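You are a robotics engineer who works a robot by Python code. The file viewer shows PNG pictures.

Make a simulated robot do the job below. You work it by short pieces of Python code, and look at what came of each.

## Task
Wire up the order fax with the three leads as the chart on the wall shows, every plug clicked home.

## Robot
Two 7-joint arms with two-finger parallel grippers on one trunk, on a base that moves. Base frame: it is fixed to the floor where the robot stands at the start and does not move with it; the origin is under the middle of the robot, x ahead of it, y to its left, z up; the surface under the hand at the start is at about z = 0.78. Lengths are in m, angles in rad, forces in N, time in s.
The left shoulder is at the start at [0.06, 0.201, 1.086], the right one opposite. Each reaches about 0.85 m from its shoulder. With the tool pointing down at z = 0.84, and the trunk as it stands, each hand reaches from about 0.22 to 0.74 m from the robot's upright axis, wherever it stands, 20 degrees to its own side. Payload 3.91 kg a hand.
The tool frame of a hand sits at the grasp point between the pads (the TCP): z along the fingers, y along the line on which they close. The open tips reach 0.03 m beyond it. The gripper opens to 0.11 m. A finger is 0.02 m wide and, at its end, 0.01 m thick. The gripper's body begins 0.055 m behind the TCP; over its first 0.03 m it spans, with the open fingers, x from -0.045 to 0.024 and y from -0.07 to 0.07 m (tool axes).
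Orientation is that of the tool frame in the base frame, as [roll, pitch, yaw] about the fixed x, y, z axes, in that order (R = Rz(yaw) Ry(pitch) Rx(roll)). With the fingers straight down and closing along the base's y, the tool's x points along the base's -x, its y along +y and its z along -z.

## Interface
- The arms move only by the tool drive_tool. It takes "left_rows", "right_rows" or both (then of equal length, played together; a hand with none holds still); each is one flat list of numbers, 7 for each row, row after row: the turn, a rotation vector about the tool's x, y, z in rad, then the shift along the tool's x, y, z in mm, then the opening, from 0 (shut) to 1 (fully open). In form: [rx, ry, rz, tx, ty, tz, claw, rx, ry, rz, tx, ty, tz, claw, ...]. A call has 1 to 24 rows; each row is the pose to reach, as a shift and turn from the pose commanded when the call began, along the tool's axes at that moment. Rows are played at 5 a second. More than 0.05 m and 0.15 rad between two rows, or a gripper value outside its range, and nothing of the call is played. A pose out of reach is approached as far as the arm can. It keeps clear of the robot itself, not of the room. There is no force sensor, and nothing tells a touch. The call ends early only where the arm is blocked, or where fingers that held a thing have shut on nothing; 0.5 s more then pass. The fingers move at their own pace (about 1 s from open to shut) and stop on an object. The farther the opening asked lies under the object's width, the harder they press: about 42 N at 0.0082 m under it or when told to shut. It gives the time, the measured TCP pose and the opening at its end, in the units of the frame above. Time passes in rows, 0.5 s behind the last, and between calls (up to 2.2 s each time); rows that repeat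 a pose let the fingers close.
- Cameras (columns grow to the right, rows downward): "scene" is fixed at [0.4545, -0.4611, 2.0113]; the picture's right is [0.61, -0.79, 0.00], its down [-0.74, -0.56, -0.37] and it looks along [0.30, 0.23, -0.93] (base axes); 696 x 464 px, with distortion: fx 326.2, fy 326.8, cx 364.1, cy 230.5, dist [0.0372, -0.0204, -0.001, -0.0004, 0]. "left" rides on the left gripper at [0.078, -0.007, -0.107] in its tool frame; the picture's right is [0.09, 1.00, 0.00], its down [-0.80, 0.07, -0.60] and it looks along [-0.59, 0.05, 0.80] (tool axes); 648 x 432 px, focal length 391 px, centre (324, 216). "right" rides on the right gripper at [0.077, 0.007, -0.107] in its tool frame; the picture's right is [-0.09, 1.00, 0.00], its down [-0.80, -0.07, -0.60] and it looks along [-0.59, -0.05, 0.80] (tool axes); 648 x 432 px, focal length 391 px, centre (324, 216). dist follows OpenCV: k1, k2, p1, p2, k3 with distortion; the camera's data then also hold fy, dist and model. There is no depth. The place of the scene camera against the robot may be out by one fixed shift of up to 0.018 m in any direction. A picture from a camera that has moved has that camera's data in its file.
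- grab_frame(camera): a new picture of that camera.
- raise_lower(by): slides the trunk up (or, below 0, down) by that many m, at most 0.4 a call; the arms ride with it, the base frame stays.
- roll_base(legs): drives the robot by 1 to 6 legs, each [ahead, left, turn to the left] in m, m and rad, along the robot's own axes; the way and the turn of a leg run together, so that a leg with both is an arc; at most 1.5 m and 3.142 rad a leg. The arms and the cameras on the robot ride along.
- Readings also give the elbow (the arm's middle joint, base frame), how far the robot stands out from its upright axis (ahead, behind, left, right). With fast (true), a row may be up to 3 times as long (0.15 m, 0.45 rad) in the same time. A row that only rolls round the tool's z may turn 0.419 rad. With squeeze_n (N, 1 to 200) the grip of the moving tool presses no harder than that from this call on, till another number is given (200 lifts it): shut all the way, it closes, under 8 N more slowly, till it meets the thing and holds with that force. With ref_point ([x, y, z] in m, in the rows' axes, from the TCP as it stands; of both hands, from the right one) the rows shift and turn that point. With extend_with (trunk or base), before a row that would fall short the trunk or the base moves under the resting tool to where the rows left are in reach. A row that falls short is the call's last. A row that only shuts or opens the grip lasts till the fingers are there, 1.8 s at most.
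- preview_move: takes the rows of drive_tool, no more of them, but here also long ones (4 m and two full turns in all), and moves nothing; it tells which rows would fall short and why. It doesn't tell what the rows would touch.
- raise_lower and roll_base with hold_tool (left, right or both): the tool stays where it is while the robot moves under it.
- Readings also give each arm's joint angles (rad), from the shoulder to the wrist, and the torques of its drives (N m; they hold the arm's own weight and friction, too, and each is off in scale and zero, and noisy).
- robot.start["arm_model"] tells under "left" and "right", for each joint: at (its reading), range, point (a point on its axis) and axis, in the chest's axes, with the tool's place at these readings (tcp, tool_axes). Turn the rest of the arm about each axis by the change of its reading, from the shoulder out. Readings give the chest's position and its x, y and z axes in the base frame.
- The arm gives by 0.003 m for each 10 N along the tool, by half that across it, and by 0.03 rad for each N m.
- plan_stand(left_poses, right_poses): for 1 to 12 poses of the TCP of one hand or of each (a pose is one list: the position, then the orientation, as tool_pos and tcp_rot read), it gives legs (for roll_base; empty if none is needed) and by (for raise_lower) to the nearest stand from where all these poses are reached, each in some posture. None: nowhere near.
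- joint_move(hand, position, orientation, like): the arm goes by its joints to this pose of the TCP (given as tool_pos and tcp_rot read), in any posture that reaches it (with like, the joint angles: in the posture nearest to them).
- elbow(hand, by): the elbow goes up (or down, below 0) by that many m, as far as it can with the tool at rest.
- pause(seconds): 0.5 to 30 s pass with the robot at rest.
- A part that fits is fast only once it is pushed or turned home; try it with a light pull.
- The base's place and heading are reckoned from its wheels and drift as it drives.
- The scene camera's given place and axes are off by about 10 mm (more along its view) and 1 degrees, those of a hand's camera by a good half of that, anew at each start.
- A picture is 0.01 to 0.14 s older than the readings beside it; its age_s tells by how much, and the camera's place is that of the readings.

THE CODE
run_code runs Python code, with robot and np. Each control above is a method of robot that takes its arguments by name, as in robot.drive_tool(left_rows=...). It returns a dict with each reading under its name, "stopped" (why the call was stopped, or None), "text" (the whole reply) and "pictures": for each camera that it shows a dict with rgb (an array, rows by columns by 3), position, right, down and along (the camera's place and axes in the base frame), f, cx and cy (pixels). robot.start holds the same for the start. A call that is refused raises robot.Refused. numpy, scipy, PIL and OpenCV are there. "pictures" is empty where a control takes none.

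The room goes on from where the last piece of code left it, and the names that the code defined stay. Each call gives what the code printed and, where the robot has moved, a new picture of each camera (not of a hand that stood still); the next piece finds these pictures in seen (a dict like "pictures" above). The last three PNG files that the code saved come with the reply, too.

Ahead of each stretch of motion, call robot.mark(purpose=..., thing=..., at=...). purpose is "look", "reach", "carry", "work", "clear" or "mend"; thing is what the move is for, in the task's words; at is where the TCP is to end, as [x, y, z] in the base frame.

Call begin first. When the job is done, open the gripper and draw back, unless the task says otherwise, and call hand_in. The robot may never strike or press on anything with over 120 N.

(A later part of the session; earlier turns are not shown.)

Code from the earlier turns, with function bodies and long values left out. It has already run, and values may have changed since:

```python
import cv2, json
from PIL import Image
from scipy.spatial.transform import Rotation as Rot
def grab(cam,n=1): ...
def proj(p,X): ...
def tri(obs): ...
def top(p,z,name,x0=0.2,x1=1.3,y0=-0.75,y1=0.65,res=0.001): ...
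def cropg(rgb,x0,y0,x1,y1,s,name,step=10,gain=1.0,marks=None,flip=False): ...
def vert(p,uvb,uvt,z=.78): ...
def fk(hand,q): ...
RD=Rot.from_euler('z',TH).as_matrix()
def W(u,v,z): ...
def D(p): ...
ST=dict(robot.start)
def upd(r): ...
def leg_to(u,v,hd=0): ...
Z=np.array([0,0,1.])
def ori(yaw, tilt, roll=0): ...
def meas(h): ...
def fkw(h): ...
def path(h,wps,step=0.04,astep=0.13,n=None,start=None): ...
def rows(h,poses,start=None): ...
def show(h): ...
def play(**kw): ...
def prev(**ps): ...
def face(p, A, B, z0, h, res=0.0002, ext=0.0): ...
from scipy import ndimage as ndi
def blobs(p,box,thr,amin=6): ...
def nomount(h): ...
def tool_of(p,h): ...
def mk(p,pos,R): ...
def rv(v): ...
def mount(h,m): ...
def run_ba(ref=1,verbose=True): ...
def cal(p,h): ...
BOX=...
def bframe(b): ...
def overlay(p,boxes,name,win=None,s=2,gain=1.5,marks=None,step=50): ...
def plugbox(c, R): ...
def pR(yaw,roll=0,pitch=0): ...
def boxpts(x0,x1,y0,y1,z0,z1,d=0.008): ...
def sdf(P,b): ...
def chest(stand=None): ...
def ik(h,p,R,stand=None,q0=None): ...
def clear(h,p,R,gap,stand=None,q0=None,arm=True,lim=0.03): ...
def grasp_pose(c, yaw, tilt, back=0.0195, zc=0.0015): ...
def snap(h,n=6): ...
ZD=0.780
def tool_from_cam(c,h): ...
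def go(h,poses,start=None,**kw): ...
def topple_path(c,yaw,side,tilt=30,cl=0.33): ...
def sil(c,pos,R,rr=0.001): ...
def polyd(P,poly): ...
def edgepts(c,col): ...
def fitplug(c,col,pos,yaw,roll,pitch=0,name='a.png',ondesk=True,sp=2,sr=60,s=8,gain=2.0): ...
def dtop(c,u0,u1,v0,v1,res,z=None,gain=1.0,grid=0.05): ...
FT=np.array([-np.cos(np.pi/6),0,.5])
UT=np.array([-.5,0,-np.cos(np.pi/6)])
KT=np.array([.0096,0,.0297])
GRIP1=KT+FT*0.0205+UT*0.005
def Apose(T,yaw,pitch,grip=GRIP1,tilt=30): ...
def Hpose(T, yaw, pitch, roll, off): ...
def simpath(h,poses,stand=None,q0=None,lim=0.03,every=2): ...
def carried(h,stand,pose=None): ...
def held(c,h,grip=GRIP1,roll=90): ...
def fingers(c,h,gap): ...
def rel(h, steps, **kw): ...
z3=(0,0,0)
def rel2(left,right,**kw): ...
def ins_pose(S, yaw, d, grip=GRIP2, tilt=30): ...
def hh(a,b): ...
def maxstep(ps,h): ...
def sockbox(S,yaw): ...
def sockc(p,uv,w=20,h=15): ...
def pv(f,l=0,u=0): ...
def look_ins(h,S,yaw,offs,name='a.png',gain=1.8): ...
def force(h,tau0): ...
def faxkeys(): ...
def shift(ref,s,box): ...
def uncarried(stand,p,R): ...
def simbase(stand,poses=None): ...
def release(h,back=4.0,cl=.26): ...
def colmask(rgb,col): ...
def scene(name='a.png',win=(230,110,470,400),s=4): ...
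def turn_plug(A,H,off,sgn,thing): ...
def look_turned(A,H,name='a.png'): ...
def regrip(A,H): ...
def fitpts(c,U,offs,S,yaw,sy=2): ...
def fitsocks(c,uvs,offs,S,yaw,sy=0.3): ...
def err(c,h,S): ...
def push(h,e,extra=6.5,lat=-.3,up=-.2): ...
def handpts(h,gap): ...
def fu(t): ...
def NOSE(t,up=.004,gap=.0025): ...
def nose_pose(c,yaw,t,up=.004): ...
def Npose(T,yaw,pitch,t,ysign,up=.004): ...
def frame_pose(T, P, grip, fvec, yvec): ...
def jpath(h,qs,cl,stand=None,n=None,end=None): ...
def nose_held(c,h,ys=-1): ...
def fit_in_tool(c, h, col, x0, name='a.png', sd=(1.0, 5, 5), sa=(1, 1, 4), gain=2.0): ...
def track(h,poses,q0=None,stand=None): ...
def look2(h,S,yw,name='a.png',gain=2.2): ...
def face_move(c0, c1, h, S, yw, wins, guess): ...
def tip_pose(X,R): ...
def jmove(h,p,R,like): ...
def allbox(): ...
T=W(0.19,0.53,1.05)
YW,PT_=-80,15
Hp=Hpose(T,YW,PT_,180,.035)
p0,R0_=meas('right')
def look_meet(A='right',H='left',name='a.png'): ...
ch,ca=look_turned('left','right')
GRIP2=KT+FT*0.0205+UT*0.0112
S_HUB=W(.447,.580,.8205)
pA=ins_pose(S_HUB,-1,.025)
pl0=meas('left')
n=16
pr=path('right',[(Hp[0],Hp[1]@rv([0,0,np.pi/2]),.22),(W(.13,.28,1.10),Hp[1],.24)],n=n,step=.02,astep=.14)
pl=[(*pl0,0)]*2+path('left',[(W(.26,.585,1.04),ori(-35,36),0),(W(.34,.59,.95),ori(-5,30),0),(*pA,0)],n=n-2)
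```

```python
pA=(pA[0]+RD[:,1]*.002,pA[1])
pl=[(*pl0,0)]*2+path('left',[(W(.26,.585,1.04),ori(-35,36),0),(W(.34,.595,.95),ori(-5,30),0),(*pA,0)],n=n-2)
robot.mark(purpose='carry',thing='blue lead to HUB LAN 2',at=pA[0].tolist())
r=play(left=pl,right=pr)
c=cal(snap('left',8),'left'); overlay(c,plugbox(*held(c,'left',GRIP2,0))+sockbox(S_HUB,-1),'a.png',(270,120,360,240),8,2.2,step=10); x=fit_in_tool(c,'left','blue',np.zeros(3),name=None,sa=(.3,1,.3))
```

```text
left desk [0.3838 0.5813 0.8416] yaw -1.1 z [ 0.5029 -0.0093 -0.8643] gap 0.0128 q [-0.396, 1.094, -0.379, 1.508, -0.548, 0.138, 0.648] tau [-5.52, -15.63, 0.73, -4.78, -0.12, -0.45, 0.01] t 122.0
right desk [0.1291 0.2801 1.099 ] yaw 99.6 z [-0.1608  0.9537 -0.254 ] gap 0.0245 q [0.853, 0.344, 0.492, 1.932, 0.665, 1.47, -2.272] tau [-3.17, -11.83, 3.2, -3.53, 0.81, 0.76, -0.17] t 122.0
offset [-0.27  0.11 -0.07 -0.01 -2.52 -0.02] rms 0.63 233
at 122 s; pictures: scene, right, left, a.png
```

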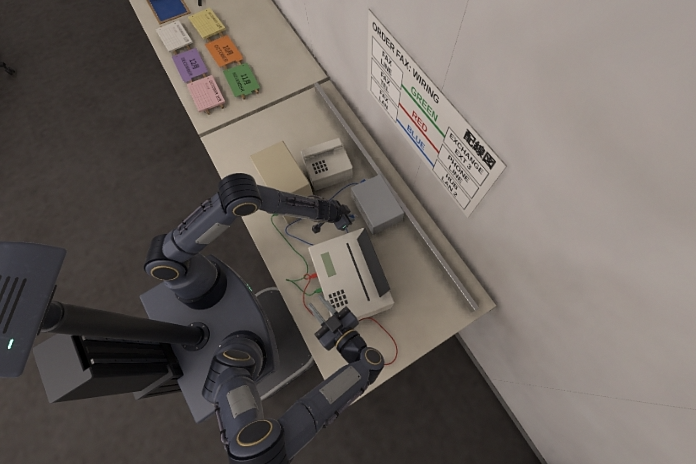

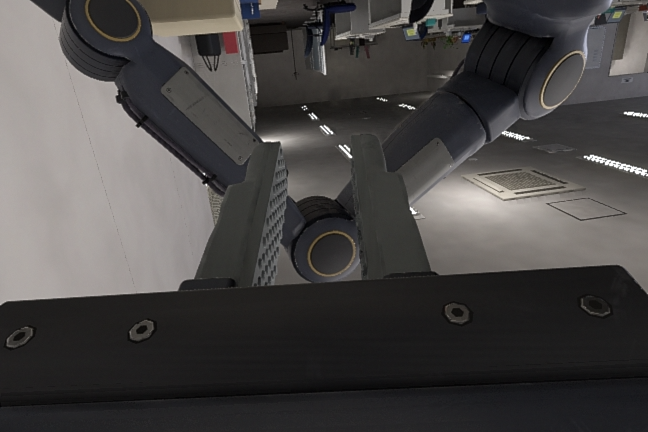

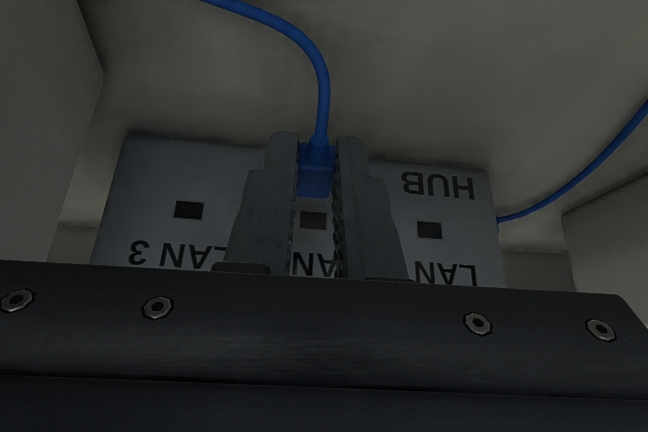

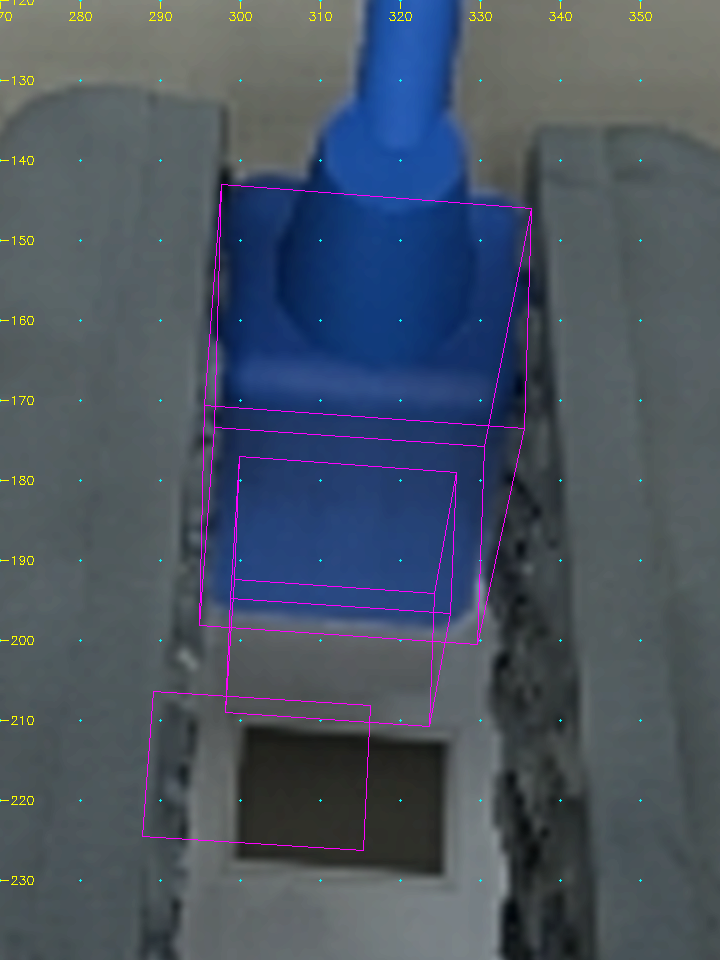

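```python
GRIP2=KT+FT*0.020+UT*0.0105
def sockc(p,uv,w=20,h=15):
    x0,y0=int(uv[0]-w),int(uv[1]-h); g=p['rgb'][y0:y0+2*h+1,x0:x0+2*w+1,2].astype(np.float32); G=cv2.resize(g,None,fx=8,fy=8,interpolation=cv2.INTER_CUBIC)
    cy,cx=int((uv[1]-y0+.5)*8),int((uv[0]-x0+.5)*8); lo=np.median(G[cy-12:cy+12,cx-12:cx+12]); hi=np.percentile(G,80)
    lab,_=ndi.label(ndi.binary_opening(G<lo+(hi-lo)*.35,iterations=4)); m=ndi.binary_fill_holes(lab==lab[cy,cx]); c=ndi.center_of_mass(m)
    return np.array([x0+(c[1]+.5)/8-.5,y0+(c[0]+.5)/8-.5]),m.sum()/64
S,yw=fitsocks(c,[(188.5,210),(312.5,220),(429.5,229.5)],[-1,0,1],S_HUB,-2,3); e=err(c,'left',S); P,Rp=held(c,'left',GRIP2,0); rpy=Rot.from_matrix(RD.T@Rp).as_euler('xyz',degrees=True); print(e,rpy)
```

```text
[([188.29, 209.71], 465), ([312.55, 219.85], 432), ([428.98, 229.62], 383)]
socket [0.4486 0.5852 0.8215] yaw,roll [-3.9793  0.0227] res [ 0.  -0.3 -0.   0.6  0.  -0.3 -0.7  0.1]
[25.8353  1.7511 -1.1199] [ 0.1119 -0.2078 -1.0618]
at 122 s; pictures: none, as the robot has not moved
```

```python
def NOSEPT(): return [float(a) for a in GRIP2+FT*.014]
d=e-[3,-.2,0]; a=UT*np.radians(-1.2)
rel('left',[(a*.5,pv(d[0]*.45,d[1]*.7,d[2]*.7),0),(a,pv(d[0]*.82,d[1],d[2]),0),(a,pv(*d),0)],ref_point=NOSEPT())
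def look_ins(h,S,yaw,offs,name='a.png',gain=2.2,sy=3,uvs=None):
    p=snap(h,8); c=cal(p,h)
    if uvs is None: uvs=proj(c,S+np.outer(offs,pR(yaw)[:,1])*.06); uvs=[sockc(c,q,24,18)[0] for q in uvs]
    S,yw=fitsocks(c,uvs,offs,S,yaw,sy); P,Rp=held(c,h,GRIP2,0); e=Rp.T@(S-P)*1000-[14,0,0]
    print('socket from nose tip (fwd,left,up) mm',np.round(e,2),'plug rpy',np.round(Rot.from_matrix(RD.T@Rp).as_euler('xyz',degrees=True),1))
    Image.fromarray(np.hstack([overlay(c,plugbox(P,Rp)+sockbox(S,yw),None,(275,125,355,235),8,gain,step=10),cropg(p['rgb'],275,125,355,235,8,None,gain=gain)])).save(name); return c,S,yw,e
c,S,yw,e=look_ins('left',S,yw,[-1,1]); tau0=np.array(ST['left_joint torques'])
```

```text
left desk [0.4055 0.5853 0.8412] yaw -2.1 z [ 0.5019 -0.0153 -0.8648] gap 0.0128 q [-0.323, 1.115, -0.305, 1.407, -0.56, 0.204, 0.586] tau [-5.97, -15.79, 1.0, -4.76, -0.08, -0.64, 0.02] t 122.9
[([170.33, 190.73], 572), ([440.71, 212.06], 478)]
socket [0.451  0.5829 0.8209] yaw,roll [-4.2178  0.0023] res [-0.   0.   0.  -0.  -0.1  0. ]
socket from nose tip (fwd,left,up) mm [ 3.45 -0.58 -0.5 ] plug rpy [ 0.2 -0.1 -2.2]
at 123 s; pictures: scene, left, a.png
```

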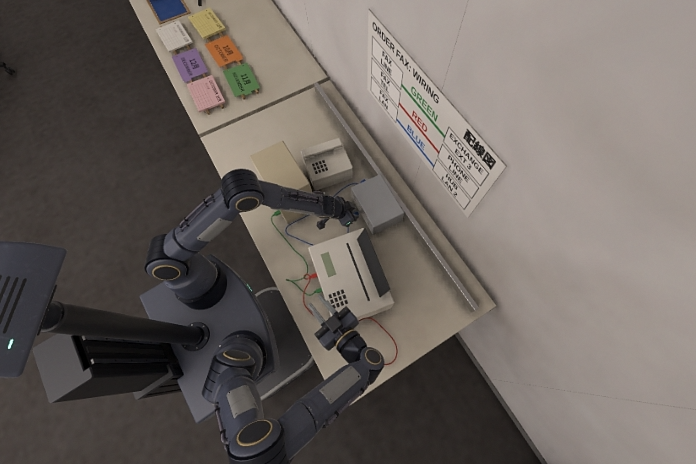

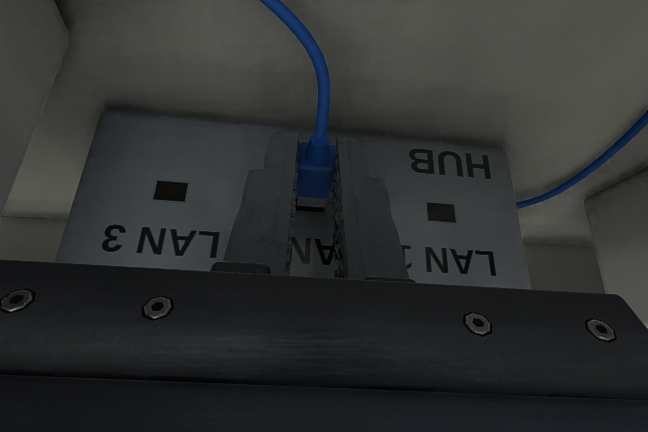

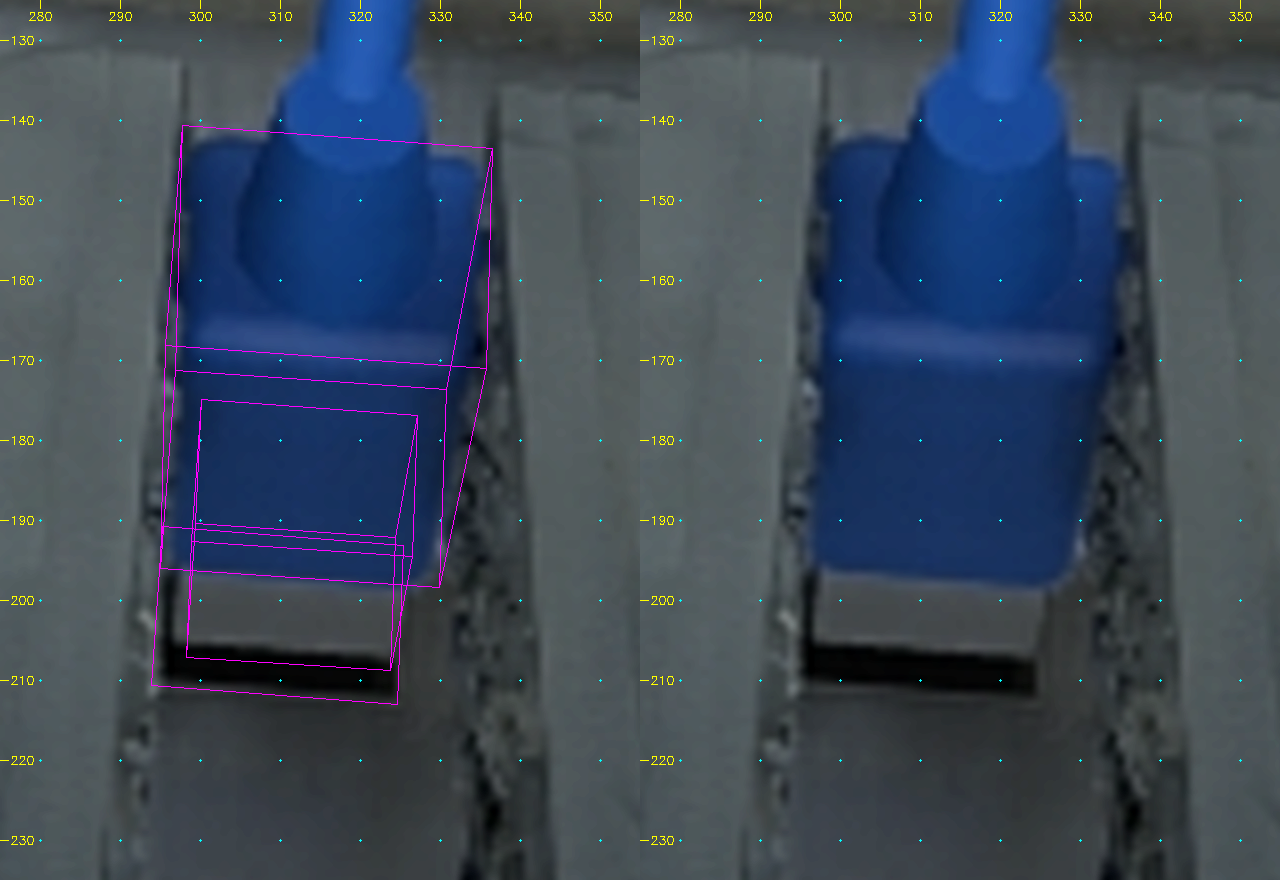

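```python
robot.mark(purpose='work',thing='blue lead: push into HUB LAN 2',at=ins_pose(S,yw,-.02)[0].tolist())
rel('left',[(z3,pv(a,l,-.4),0) for a,l in ((2,-.55),(5,-.65),(8.5,-.8),(12,-1),(15,-1.3))])
c,S,yw,e=look_ins('left',S,yw,[-1,1]); print('force',force('left',tau0))
```

```text
left desk [0.4176 0.5826 0.8415] yaw -2.2 z [ 0.4984 -0.0161 -0.8668] gap 0.0128 q [-0.297, 1.136, -0.267, 1.339, -0.555, 0.253, 0.559] tau [-5.52, -16.61, 0.45, -7.1, -0.26, -1.41, 0.08] t 124.3
[([165.37, 181.0], 616), ([450.95, 201.26], 534)]
socket [0.4512 0.5808 0.8214] yaw,roll [-2.6778 -0.0136] res [ 0.  -0.  -0.   0.   0.5 -0.1]
socket from nose tip (fwd,left,up) mm [-6.5  -0.28 -0.7 ] plug rpy [ 0.1  0.1 -2.2]
force [ 6.3  0.7 -1.4]
at 124 s; pictures: scene, left, a.png
```

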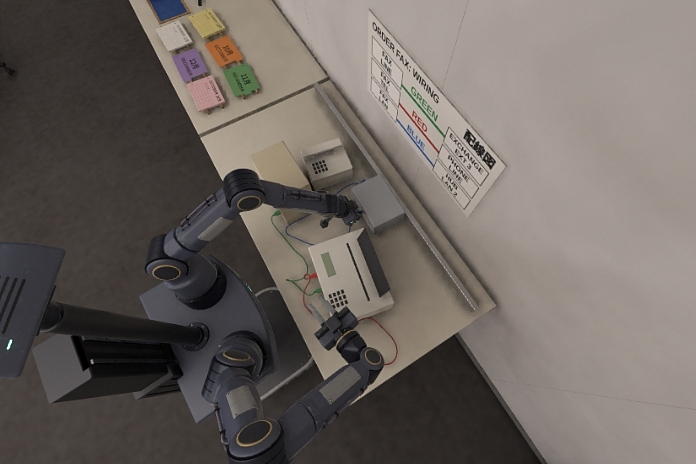

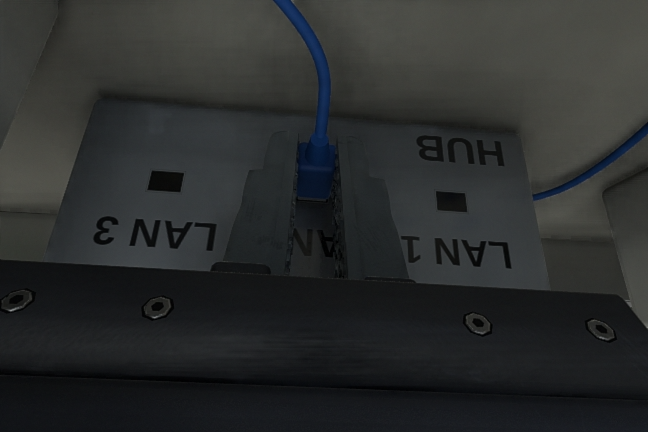

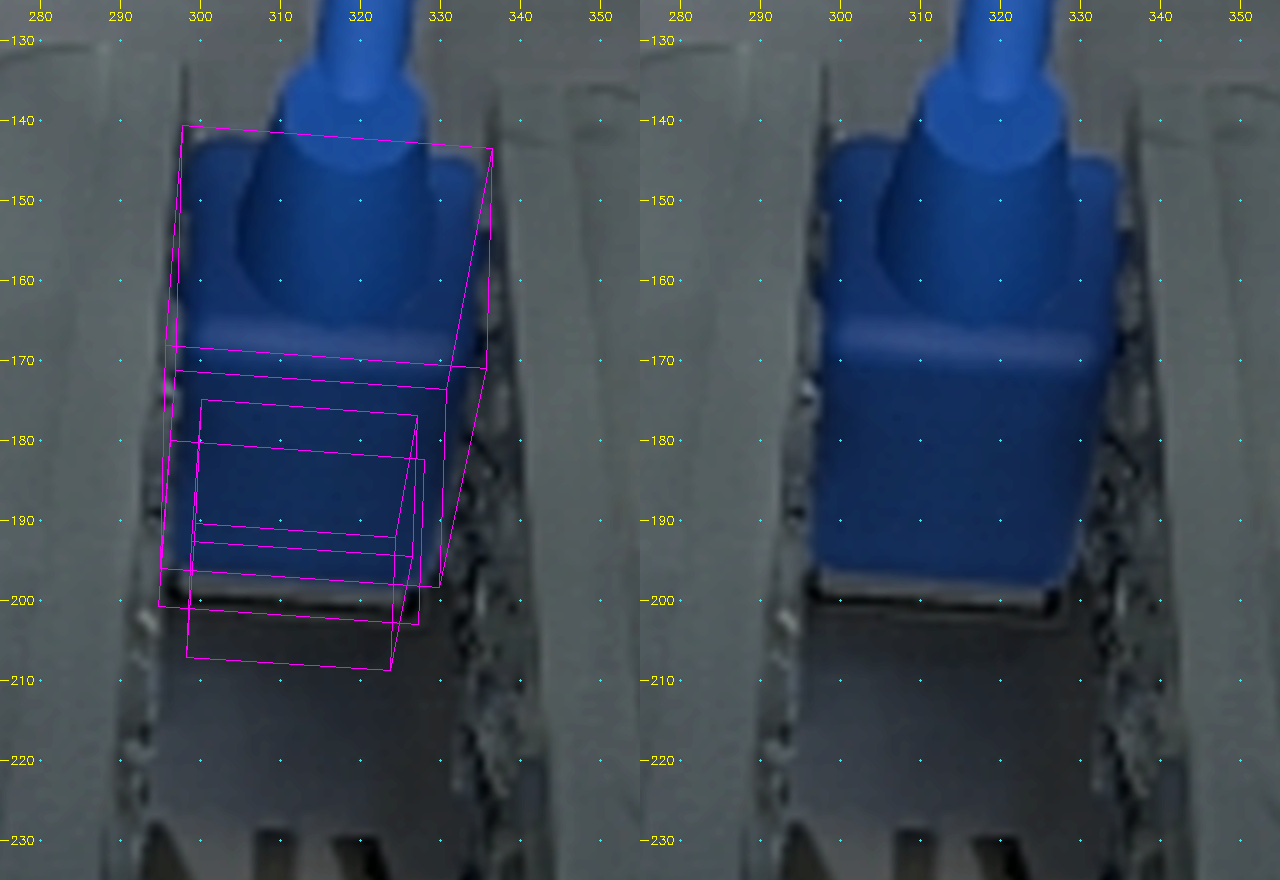

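```python
rel('left',[(UT*np.radians(1.6)*min(1,a/10),pv(a,-1.0*min(1,a/10),0),0) for a in (3.5,7,10.5,14)],ref_point=[float(a) for a in GRIP2])
c,S,yw,e=look_ins('left',S+RD[:,0]*.003,yw,[-1,1]); print('force',force('left',tau0))
```

```text
left desk [0.4268 0.5802 0.842 ] yaw -0.9 z [ 0.4942 -0.0083 -0.8693] gap 0.0128 q [-0.29, 1.161, -0.255, 1.281, -0.539, 0.297, 0.562] tau [-4.36, -18.55, -0.64, -11.04, -0.6, -2.49, -0.02] t 125.3
[([161.62, 175.72], 637), ([456.14, 195.09], 568)]
socket [0.4557 0.5795 0.8196] yaw,roll [-0.5761 -0.0178] res [ 0.  -0.  -0.   0.   0.7 -0.1]
socket from nose tip (fwd,left,up) mm [-11.81  -0.45  -0.66] plug rpy [ 0.1  0.3 -0.9]
force [15.1  2.3 -2.1]
at 125 s; pictures: scene, left, a.png
```

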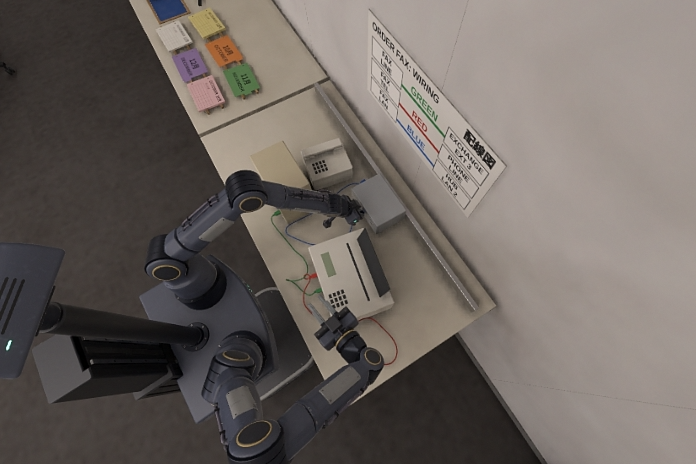

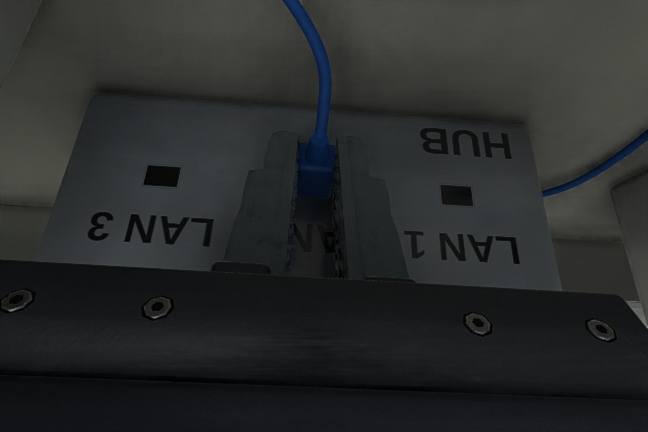

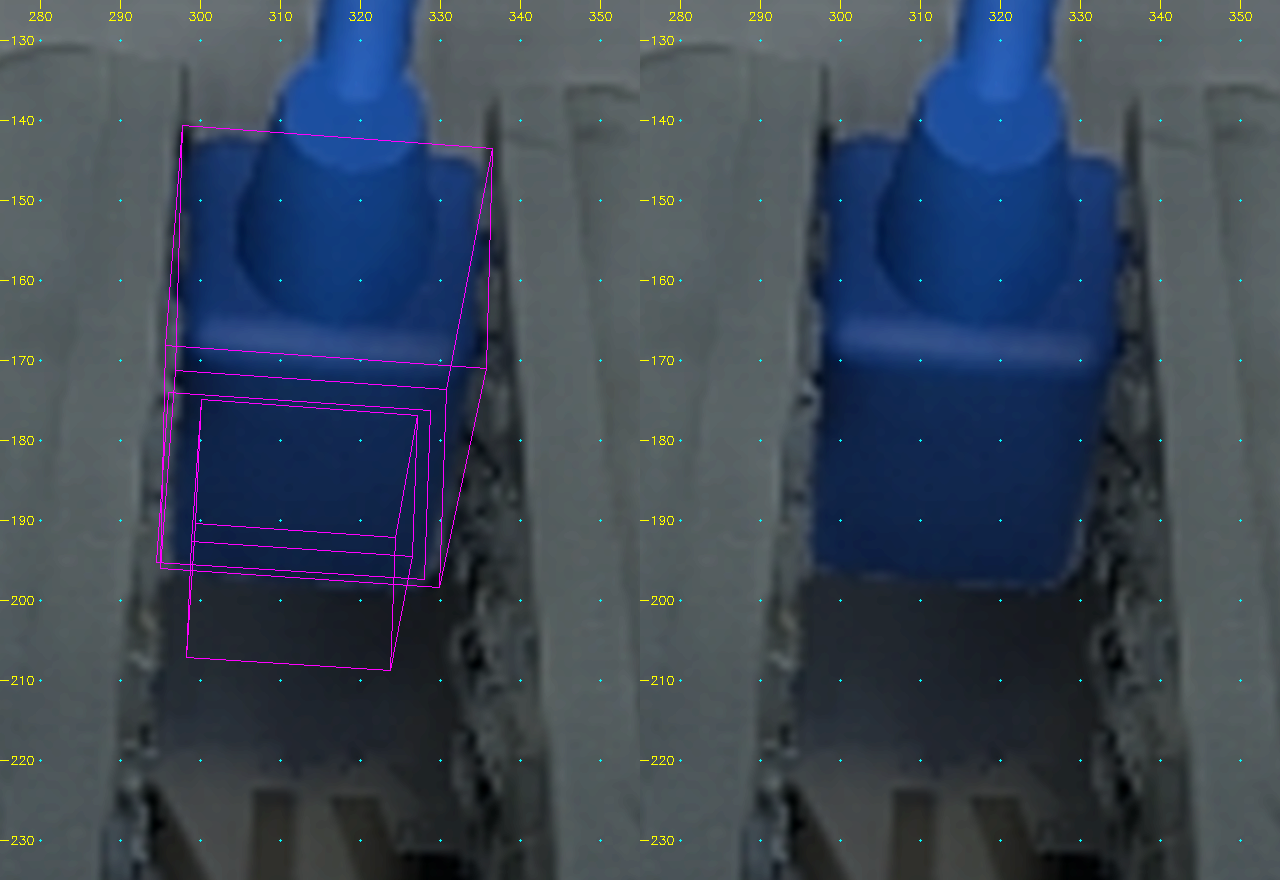

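```python
robot.mark(purpose='work',thing='blue lead in HUB LAN 2: last press and light pull',at=ST['left_tool_pos'])
rel('left',[(z3,pv(2.2),0),(z3,pv(2.2),0),(z3,pv(-5),0),(z3,pv(-9.5),0)])
c,S,yw,e=look_ins('left',S,yw,[-1,1]); print('force',force('left',tau0))
s=grab('scene',12); cs=cal(s,'scene'); Image.fromarray(dtop(cs,0.0,.62,0,1.0,.0007,ZD+.007,gain=1.3)).save('b.png')
```

```text
left desk [0.4268 0.5792 0.8412] yaw -0.9 z [ 0.508  -0.011  -0.8613] gap 0.0128 q [-0.307, 1.154, -0.281, 1.311, -0.541, 0.255, 0.581] tau [-4.76, -15.94, -0.46, -3.8, -0.22, 0.17, 0.07] t 126.3
[([161.63, 175.57], 641), ([456.17, 195.7], 574)]
socket [0.4555 0.5788 0.8208] yaw,roll [-0.4493 -0.0011] res [ 0. -0. -0.  0.  0. -0.]
socket from nose tip (fwd,left,up) mm [-11.8   -0.55  -0.56] plug rpy [-0.2 -0.6 -1. ]
force [-3.4  2.9  1.4]
at 126 s; pictures: scene, a.png, b.png
```

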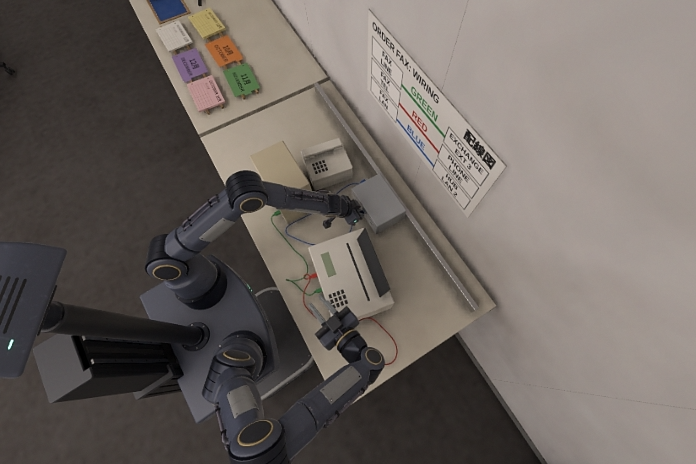

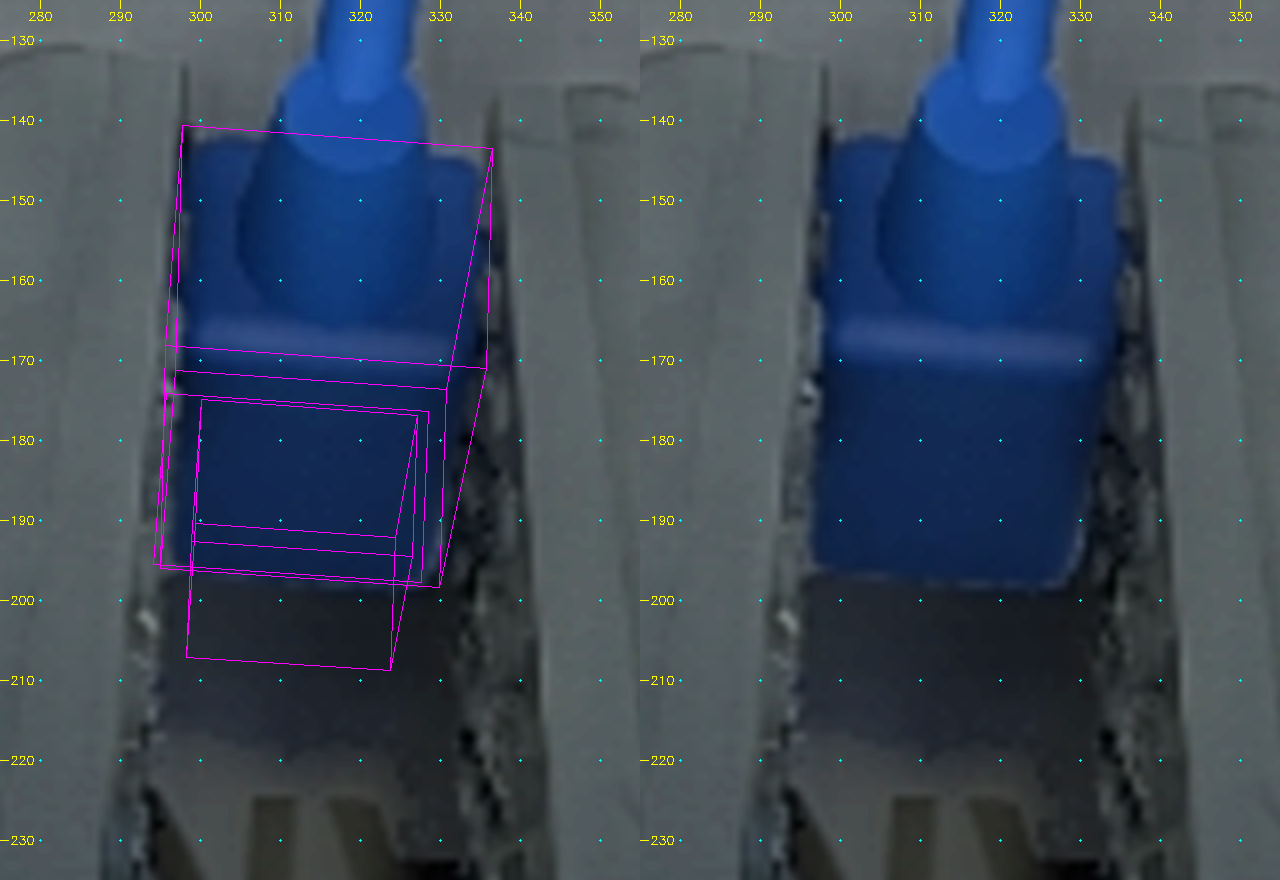

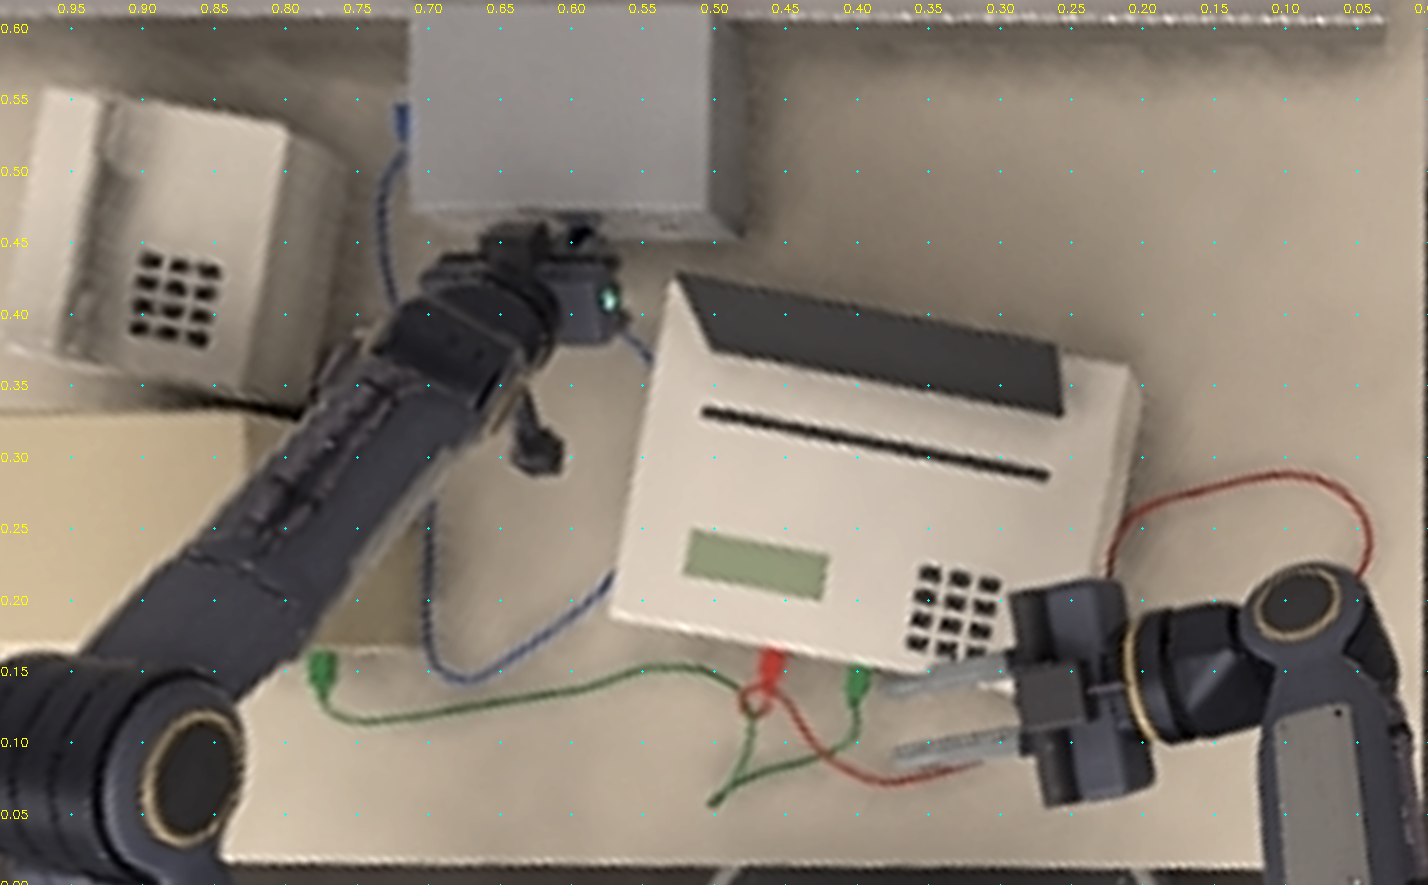

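```python
import inspect
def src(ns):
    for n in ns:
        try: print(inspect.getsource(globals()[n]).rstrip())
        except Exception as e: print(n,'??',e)
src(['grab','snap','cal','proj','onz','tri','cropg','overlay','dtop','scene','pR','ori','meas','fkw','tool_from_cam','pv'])
```

```text
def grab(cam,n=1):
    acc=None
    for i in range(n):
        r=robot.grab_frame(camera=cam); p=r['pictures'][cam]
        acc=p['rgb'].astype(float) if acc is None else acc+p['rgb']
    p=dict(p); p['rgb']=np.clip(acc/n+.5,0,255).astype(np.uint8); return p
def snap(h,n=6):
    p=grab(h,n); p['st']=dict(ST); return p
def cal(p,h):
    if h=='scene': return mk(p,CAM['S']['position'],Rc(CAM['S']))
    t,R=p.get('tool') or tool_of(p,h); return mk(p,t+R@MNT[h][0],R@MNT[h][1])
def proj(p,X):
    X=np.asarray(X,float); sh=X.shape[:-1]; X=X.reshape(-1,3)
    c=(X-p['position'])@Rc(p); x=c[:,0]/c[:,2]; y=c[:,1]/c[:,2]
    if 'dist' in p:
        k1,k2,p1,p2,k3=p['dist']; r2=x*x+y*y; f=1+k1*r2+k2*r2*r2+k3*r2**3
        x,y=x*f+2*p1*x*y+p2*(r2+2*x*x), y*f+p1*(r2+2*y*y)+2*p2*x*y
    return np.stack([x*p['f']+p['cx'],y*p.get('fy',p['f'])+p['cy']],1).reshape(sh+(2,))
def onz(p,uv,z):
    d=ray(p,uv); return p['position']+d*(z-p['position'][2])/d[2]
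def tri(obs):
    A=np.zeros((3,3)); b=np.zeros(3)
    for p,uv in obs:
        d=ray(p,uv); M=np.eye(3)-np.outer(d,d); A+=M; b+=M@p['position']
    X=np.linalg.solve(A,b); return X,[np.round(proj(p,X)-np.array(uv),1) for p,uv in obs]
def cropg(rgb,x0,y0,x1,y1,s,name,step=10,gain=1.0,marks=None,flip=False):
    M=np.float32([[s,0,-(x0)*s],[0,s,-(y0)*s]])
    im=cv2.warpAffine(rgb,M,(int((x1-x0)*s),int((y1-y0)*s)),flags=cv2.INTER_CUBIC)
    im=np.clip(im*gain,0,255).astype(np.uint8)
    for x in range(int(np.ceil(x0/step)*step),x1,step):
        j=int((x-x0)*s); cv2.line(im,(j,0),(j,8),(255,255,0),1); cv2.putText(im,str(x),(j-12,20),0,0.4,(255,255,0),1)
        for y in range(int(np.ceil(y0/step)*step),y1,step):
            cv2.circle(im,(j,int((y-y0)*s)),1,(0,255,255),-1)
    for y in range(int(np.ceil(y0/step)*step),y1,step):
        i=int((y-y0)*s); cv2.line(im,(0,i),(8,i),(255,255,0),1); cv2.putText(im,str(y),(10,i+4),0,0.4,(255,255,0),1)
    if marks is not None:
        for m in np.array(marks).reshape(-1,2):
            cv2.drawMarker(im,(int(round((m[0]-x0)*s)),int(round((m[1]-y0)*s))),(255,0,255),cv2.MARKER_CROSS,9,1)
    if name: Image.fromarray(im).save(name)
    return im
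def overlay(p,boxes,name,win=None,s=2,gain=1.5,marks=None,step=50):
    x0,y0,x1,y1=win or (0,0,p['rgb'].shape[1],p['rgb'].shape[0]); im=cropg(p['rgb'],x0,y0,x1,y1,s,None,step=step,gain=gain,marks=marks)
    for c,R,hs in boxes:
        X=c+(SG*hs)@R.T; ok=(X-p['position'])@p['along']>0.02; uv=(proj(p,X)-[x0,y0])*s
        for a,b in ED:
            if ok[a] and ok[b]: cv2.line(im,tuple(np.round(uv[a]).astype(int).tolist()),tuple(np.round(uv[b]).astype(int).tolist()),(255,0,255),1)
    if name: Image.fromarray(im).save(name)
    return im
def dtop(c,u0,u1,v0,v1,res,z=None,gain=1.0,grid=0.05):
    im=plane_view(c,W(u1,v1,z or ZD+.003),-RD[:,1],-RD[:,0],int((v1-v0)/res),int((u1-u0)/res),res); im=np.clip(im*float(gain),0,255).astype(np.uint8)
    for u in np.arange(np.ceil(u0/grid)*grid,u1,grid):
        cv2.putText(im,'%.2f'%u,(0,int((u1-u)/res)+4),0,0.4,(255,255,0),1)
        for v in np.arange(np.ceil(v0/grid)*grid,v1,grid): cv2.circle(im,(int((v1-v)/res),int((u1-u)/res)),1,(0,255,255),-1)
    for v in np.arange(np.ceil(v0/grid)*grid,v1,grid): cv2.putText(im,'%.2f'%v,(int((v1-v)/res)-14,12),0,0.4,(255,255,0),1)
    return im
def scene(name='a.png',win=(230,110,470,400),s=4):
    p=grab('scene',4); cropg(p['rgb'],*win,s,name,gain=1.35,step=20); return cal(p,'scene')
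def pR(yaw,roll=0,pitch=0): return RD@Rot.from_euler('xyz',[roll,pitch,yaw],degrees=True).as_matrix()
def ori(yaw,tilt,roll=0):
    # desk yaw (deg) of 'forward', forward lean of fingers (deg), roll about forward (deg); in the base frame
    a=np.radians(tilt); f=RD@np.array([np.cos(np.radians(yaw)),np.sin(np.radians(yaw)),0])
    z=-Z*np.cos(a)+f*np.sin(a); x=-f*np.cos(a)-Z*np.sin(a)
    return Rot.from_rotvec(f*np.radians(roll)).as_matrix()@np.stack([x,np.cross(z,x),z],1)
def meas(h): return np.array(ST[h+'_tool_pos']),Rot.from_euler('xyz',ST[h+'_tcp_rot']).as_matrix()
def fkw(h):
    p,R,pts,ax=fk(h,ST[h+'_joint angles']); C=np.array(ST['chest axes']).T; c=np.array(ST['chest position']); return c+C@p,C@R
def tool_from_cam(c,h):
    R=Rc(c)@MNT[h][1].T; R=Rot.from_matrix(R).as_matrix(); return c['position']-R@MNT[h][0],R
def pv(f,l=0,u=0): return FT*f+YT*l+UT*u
at 126 s; pictures: none, as the robot has not moved
```

```python
sc=cal(snap('scene',8),'scene')
im=dtop(sc,-0.05,0.7,-0.05,1.05,0.001,0.78,1.6)
Image.fromarray(np.asarray(im)).save('a.png')
Image.fromarray(sc['rgb'].astype(np.uint8)).resize((1392,928),Image.LANCZOS).save('b.png')
```

```text
at 126 s; pictures: a.png, b.png
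```

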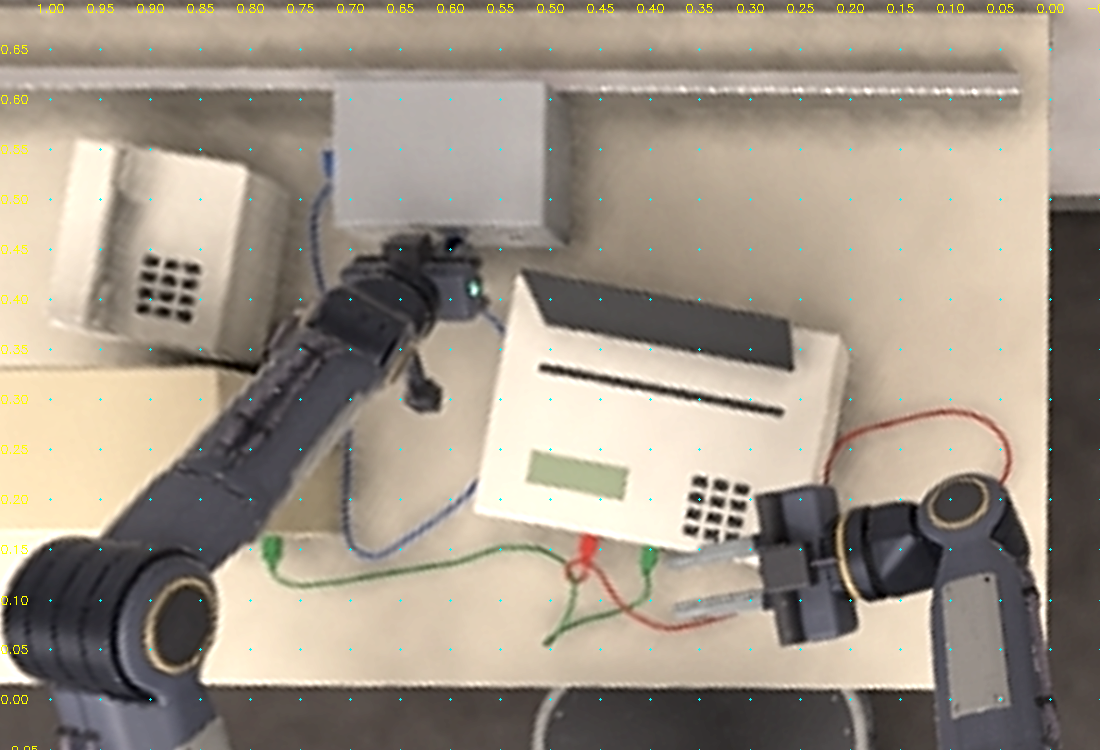

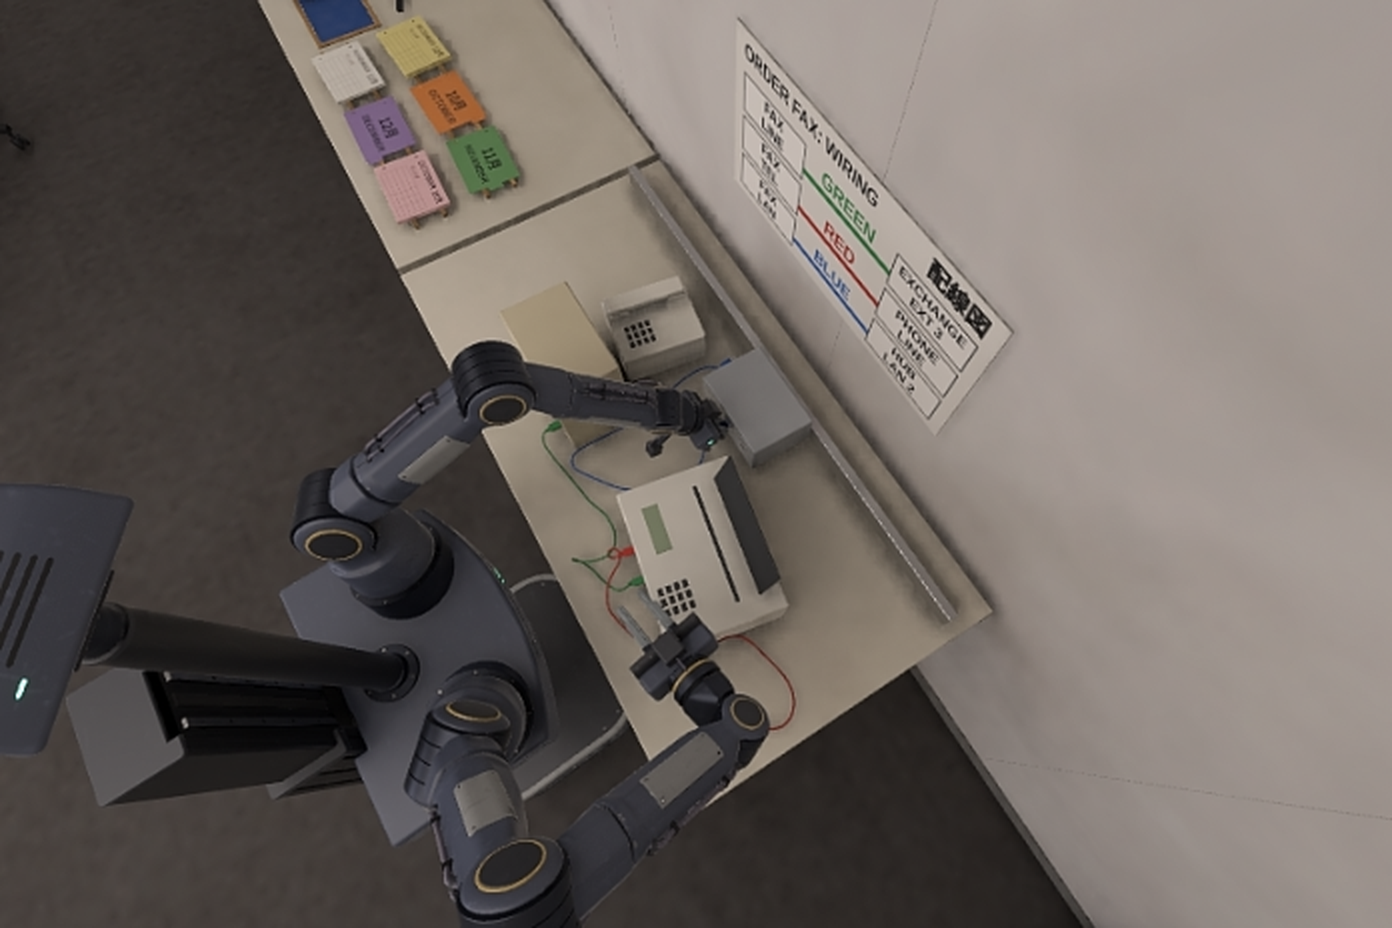

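```python
BOX['hub']=[.4555,.579,-.5,.135,.2,.78,.8634]; BOX['rail'][0]=.59
p,R=meas('left')
for tl in (30,20):
  for yw in (0,10):
    Rp=ori(yw,tl)
    for X in (W(.515,.70,.842),W(.515,.60,.842)):
        a=tip_pose(X,Rp); print(tl,yw,np.round(D(a[0]),3),clear('left',*a,0))
c=cal(snap('left',6),'left'); overlay(c,[bframe(b) for k,b in allbox().items() if k in('hub','phone')],'a.png',None,2,1.8)
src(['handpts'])
```

```text
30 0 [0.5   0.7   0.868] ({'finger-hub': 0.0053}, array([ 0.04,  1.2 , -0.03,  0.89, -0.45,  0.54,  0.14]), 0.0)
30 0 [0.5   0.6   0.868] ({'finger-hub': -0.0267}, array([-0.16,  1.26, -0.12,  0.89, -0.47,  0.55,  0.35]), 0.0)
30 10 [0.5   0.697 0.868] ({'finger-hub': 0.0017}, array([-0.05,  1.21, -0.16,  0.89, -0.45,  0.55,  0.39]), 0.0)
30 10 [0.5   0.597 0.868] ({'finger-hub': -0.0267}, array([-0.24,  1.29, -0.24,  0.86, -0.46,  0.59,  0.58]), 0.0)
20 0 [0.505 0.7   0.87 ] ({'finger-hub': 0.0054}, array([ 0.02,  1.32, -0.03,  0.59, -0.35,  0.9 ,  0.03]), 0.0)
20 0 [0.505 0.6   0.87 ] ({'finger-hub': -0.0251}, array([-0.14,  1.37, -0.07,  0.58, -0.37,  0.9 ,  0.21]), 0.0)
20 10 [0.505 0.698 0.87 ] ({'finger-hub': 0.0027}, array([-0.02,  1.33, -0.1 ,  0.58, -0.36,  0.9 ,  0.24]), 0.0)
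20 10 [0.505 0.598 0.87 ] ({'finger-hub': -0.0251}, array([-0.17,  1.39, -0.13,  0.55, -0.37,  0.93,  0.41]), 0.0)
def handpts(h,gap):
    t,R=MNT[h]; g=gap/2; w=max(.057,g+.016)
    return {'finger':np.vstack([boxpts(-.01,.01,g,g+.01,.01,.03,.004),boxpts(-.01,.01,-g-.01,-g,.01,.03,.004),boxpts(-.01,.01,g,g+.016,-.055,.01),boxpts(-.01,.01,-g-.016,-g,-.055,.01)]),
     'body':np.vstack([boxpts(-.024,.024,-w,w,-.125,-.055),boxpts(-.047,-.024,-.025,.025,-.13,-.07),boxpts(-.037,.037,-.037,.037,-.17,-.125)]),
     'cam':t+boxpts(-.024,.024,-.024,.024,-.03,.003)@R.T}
at 126 s; pictures: a.png
```

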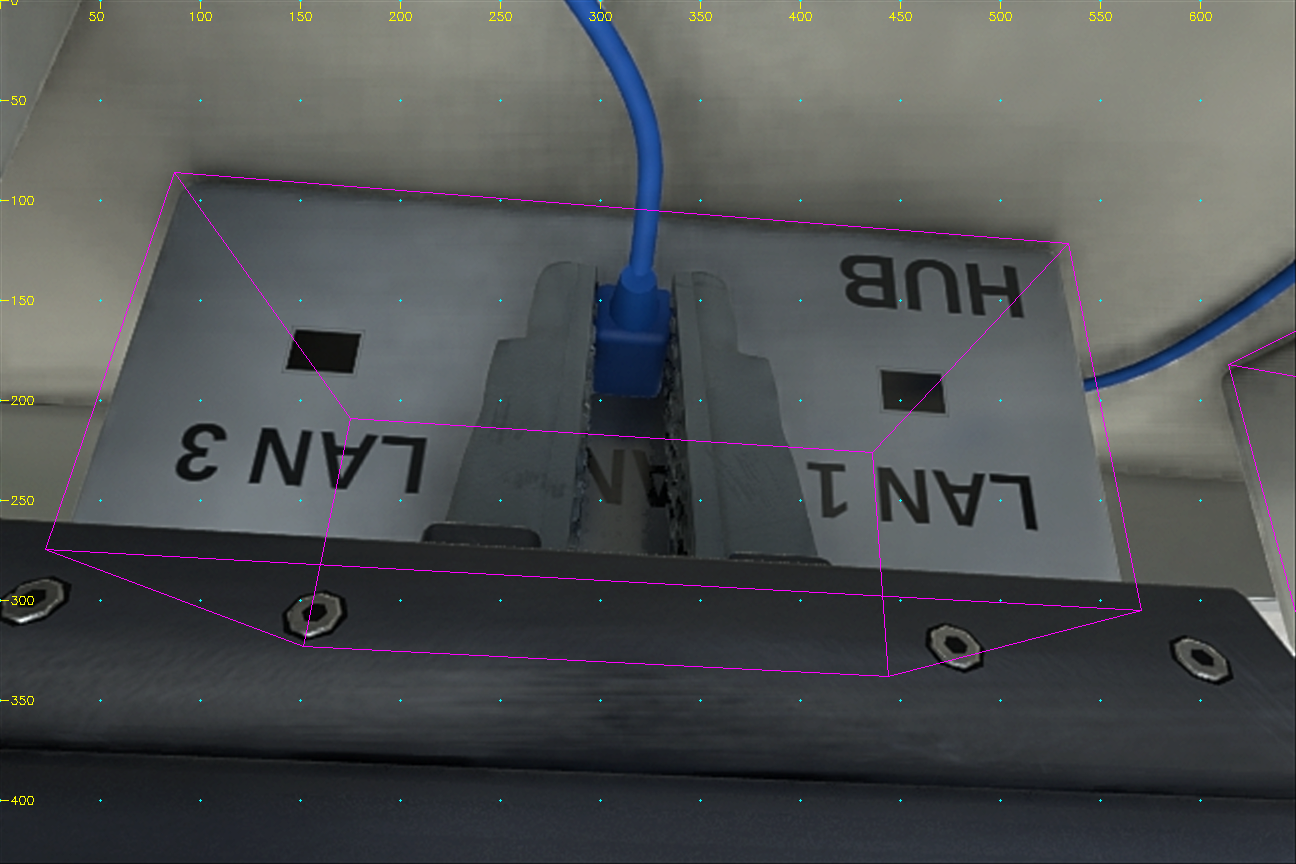

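```python
Rp=ori(0,30)
robot.mark(purpose='clear',thing='blue plug in HUB LAN 2',at=(p-R[:,2]*.04).tolist())
release('left',back=2)
p,R=meas('left')
wp=[(p-R[:,2]*.035,R,.26),(W(.425,.625,.905),Rp,.1),(W(.475,.703,.895),Rp,0),(*tip_pose(W(.517,.706,.84),Rp),0)]
ps=path('left',wp,step=.03); simpath('left',ps,every=1,lim=.02); prev(left=ps)
```

```text
left desk [0.4257 0.5819 0.8416] yaw -0.8 z [ 0.5021 -0.0047 -0.8648] gap 0.0287 q [-0.302, 1.154, -0.274, 1.304, -0.541, 0.272, 0.572] tau [-6.61, -16.3, 0.75, -5.08, -0.12, -0.49, 0.08] t 127.1
0 [0.415 0.582 0.86 ] {'finger-hub': 0.0167} [-0.33  1.1  -0.28  1.36 -0.54  0.27  0.58] 0.0
1 [0.412 0.59  0.877] {} [-0.32  1.05 -0.27  1.39 -0.54  0.29  0.56] 0.0
2 [0.419 0.609 0.892] {'finger-hub': 0.0157} [-0.27  1.01 -0.23  1.37 -0.54  0.34  0.5 ] 0.0
3 [0.429 0.63  0.903] {'finger-hub': 0.0179} [-0.2   0.99 -0.18  1.32 -0.53  0.38  0.43] 0.0
4 [0.444 0.654 0.901] {'finger-hub': 0.009} [-0.12  1.01 -0.13  1.25 -0.52  0.42  0.36] 0.0
5 [0.459 0.678 0.898] {'finger-hub': 0.0039, 'cam-exch': 0.0128} [-0.05  1.04 -0.08  1.16 -0.51  0.46  0.28] 0.0
6 [0.473 0.697 0.894] {'finger-hub': 0.0082, 'cam-exch': 0.0195} [ 0.01  1.07 -0.04  1.07 -0.5   0.5   0.21] 0.0
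7 [0.488 0.704 0.881] {'finger-hub': 0.0106} [ 0.04  1.13 -0.01  0.98 -0.49  0.53  0.17] 0.0
8 [0.502 0.706 0.866] {'finger-hub': 0.0113} [ 0.06  1.21  0.01  0.87 -0.48  0.56  0.14] 0.0
every row is in reach
at 127 s; pictures: scene, left
```

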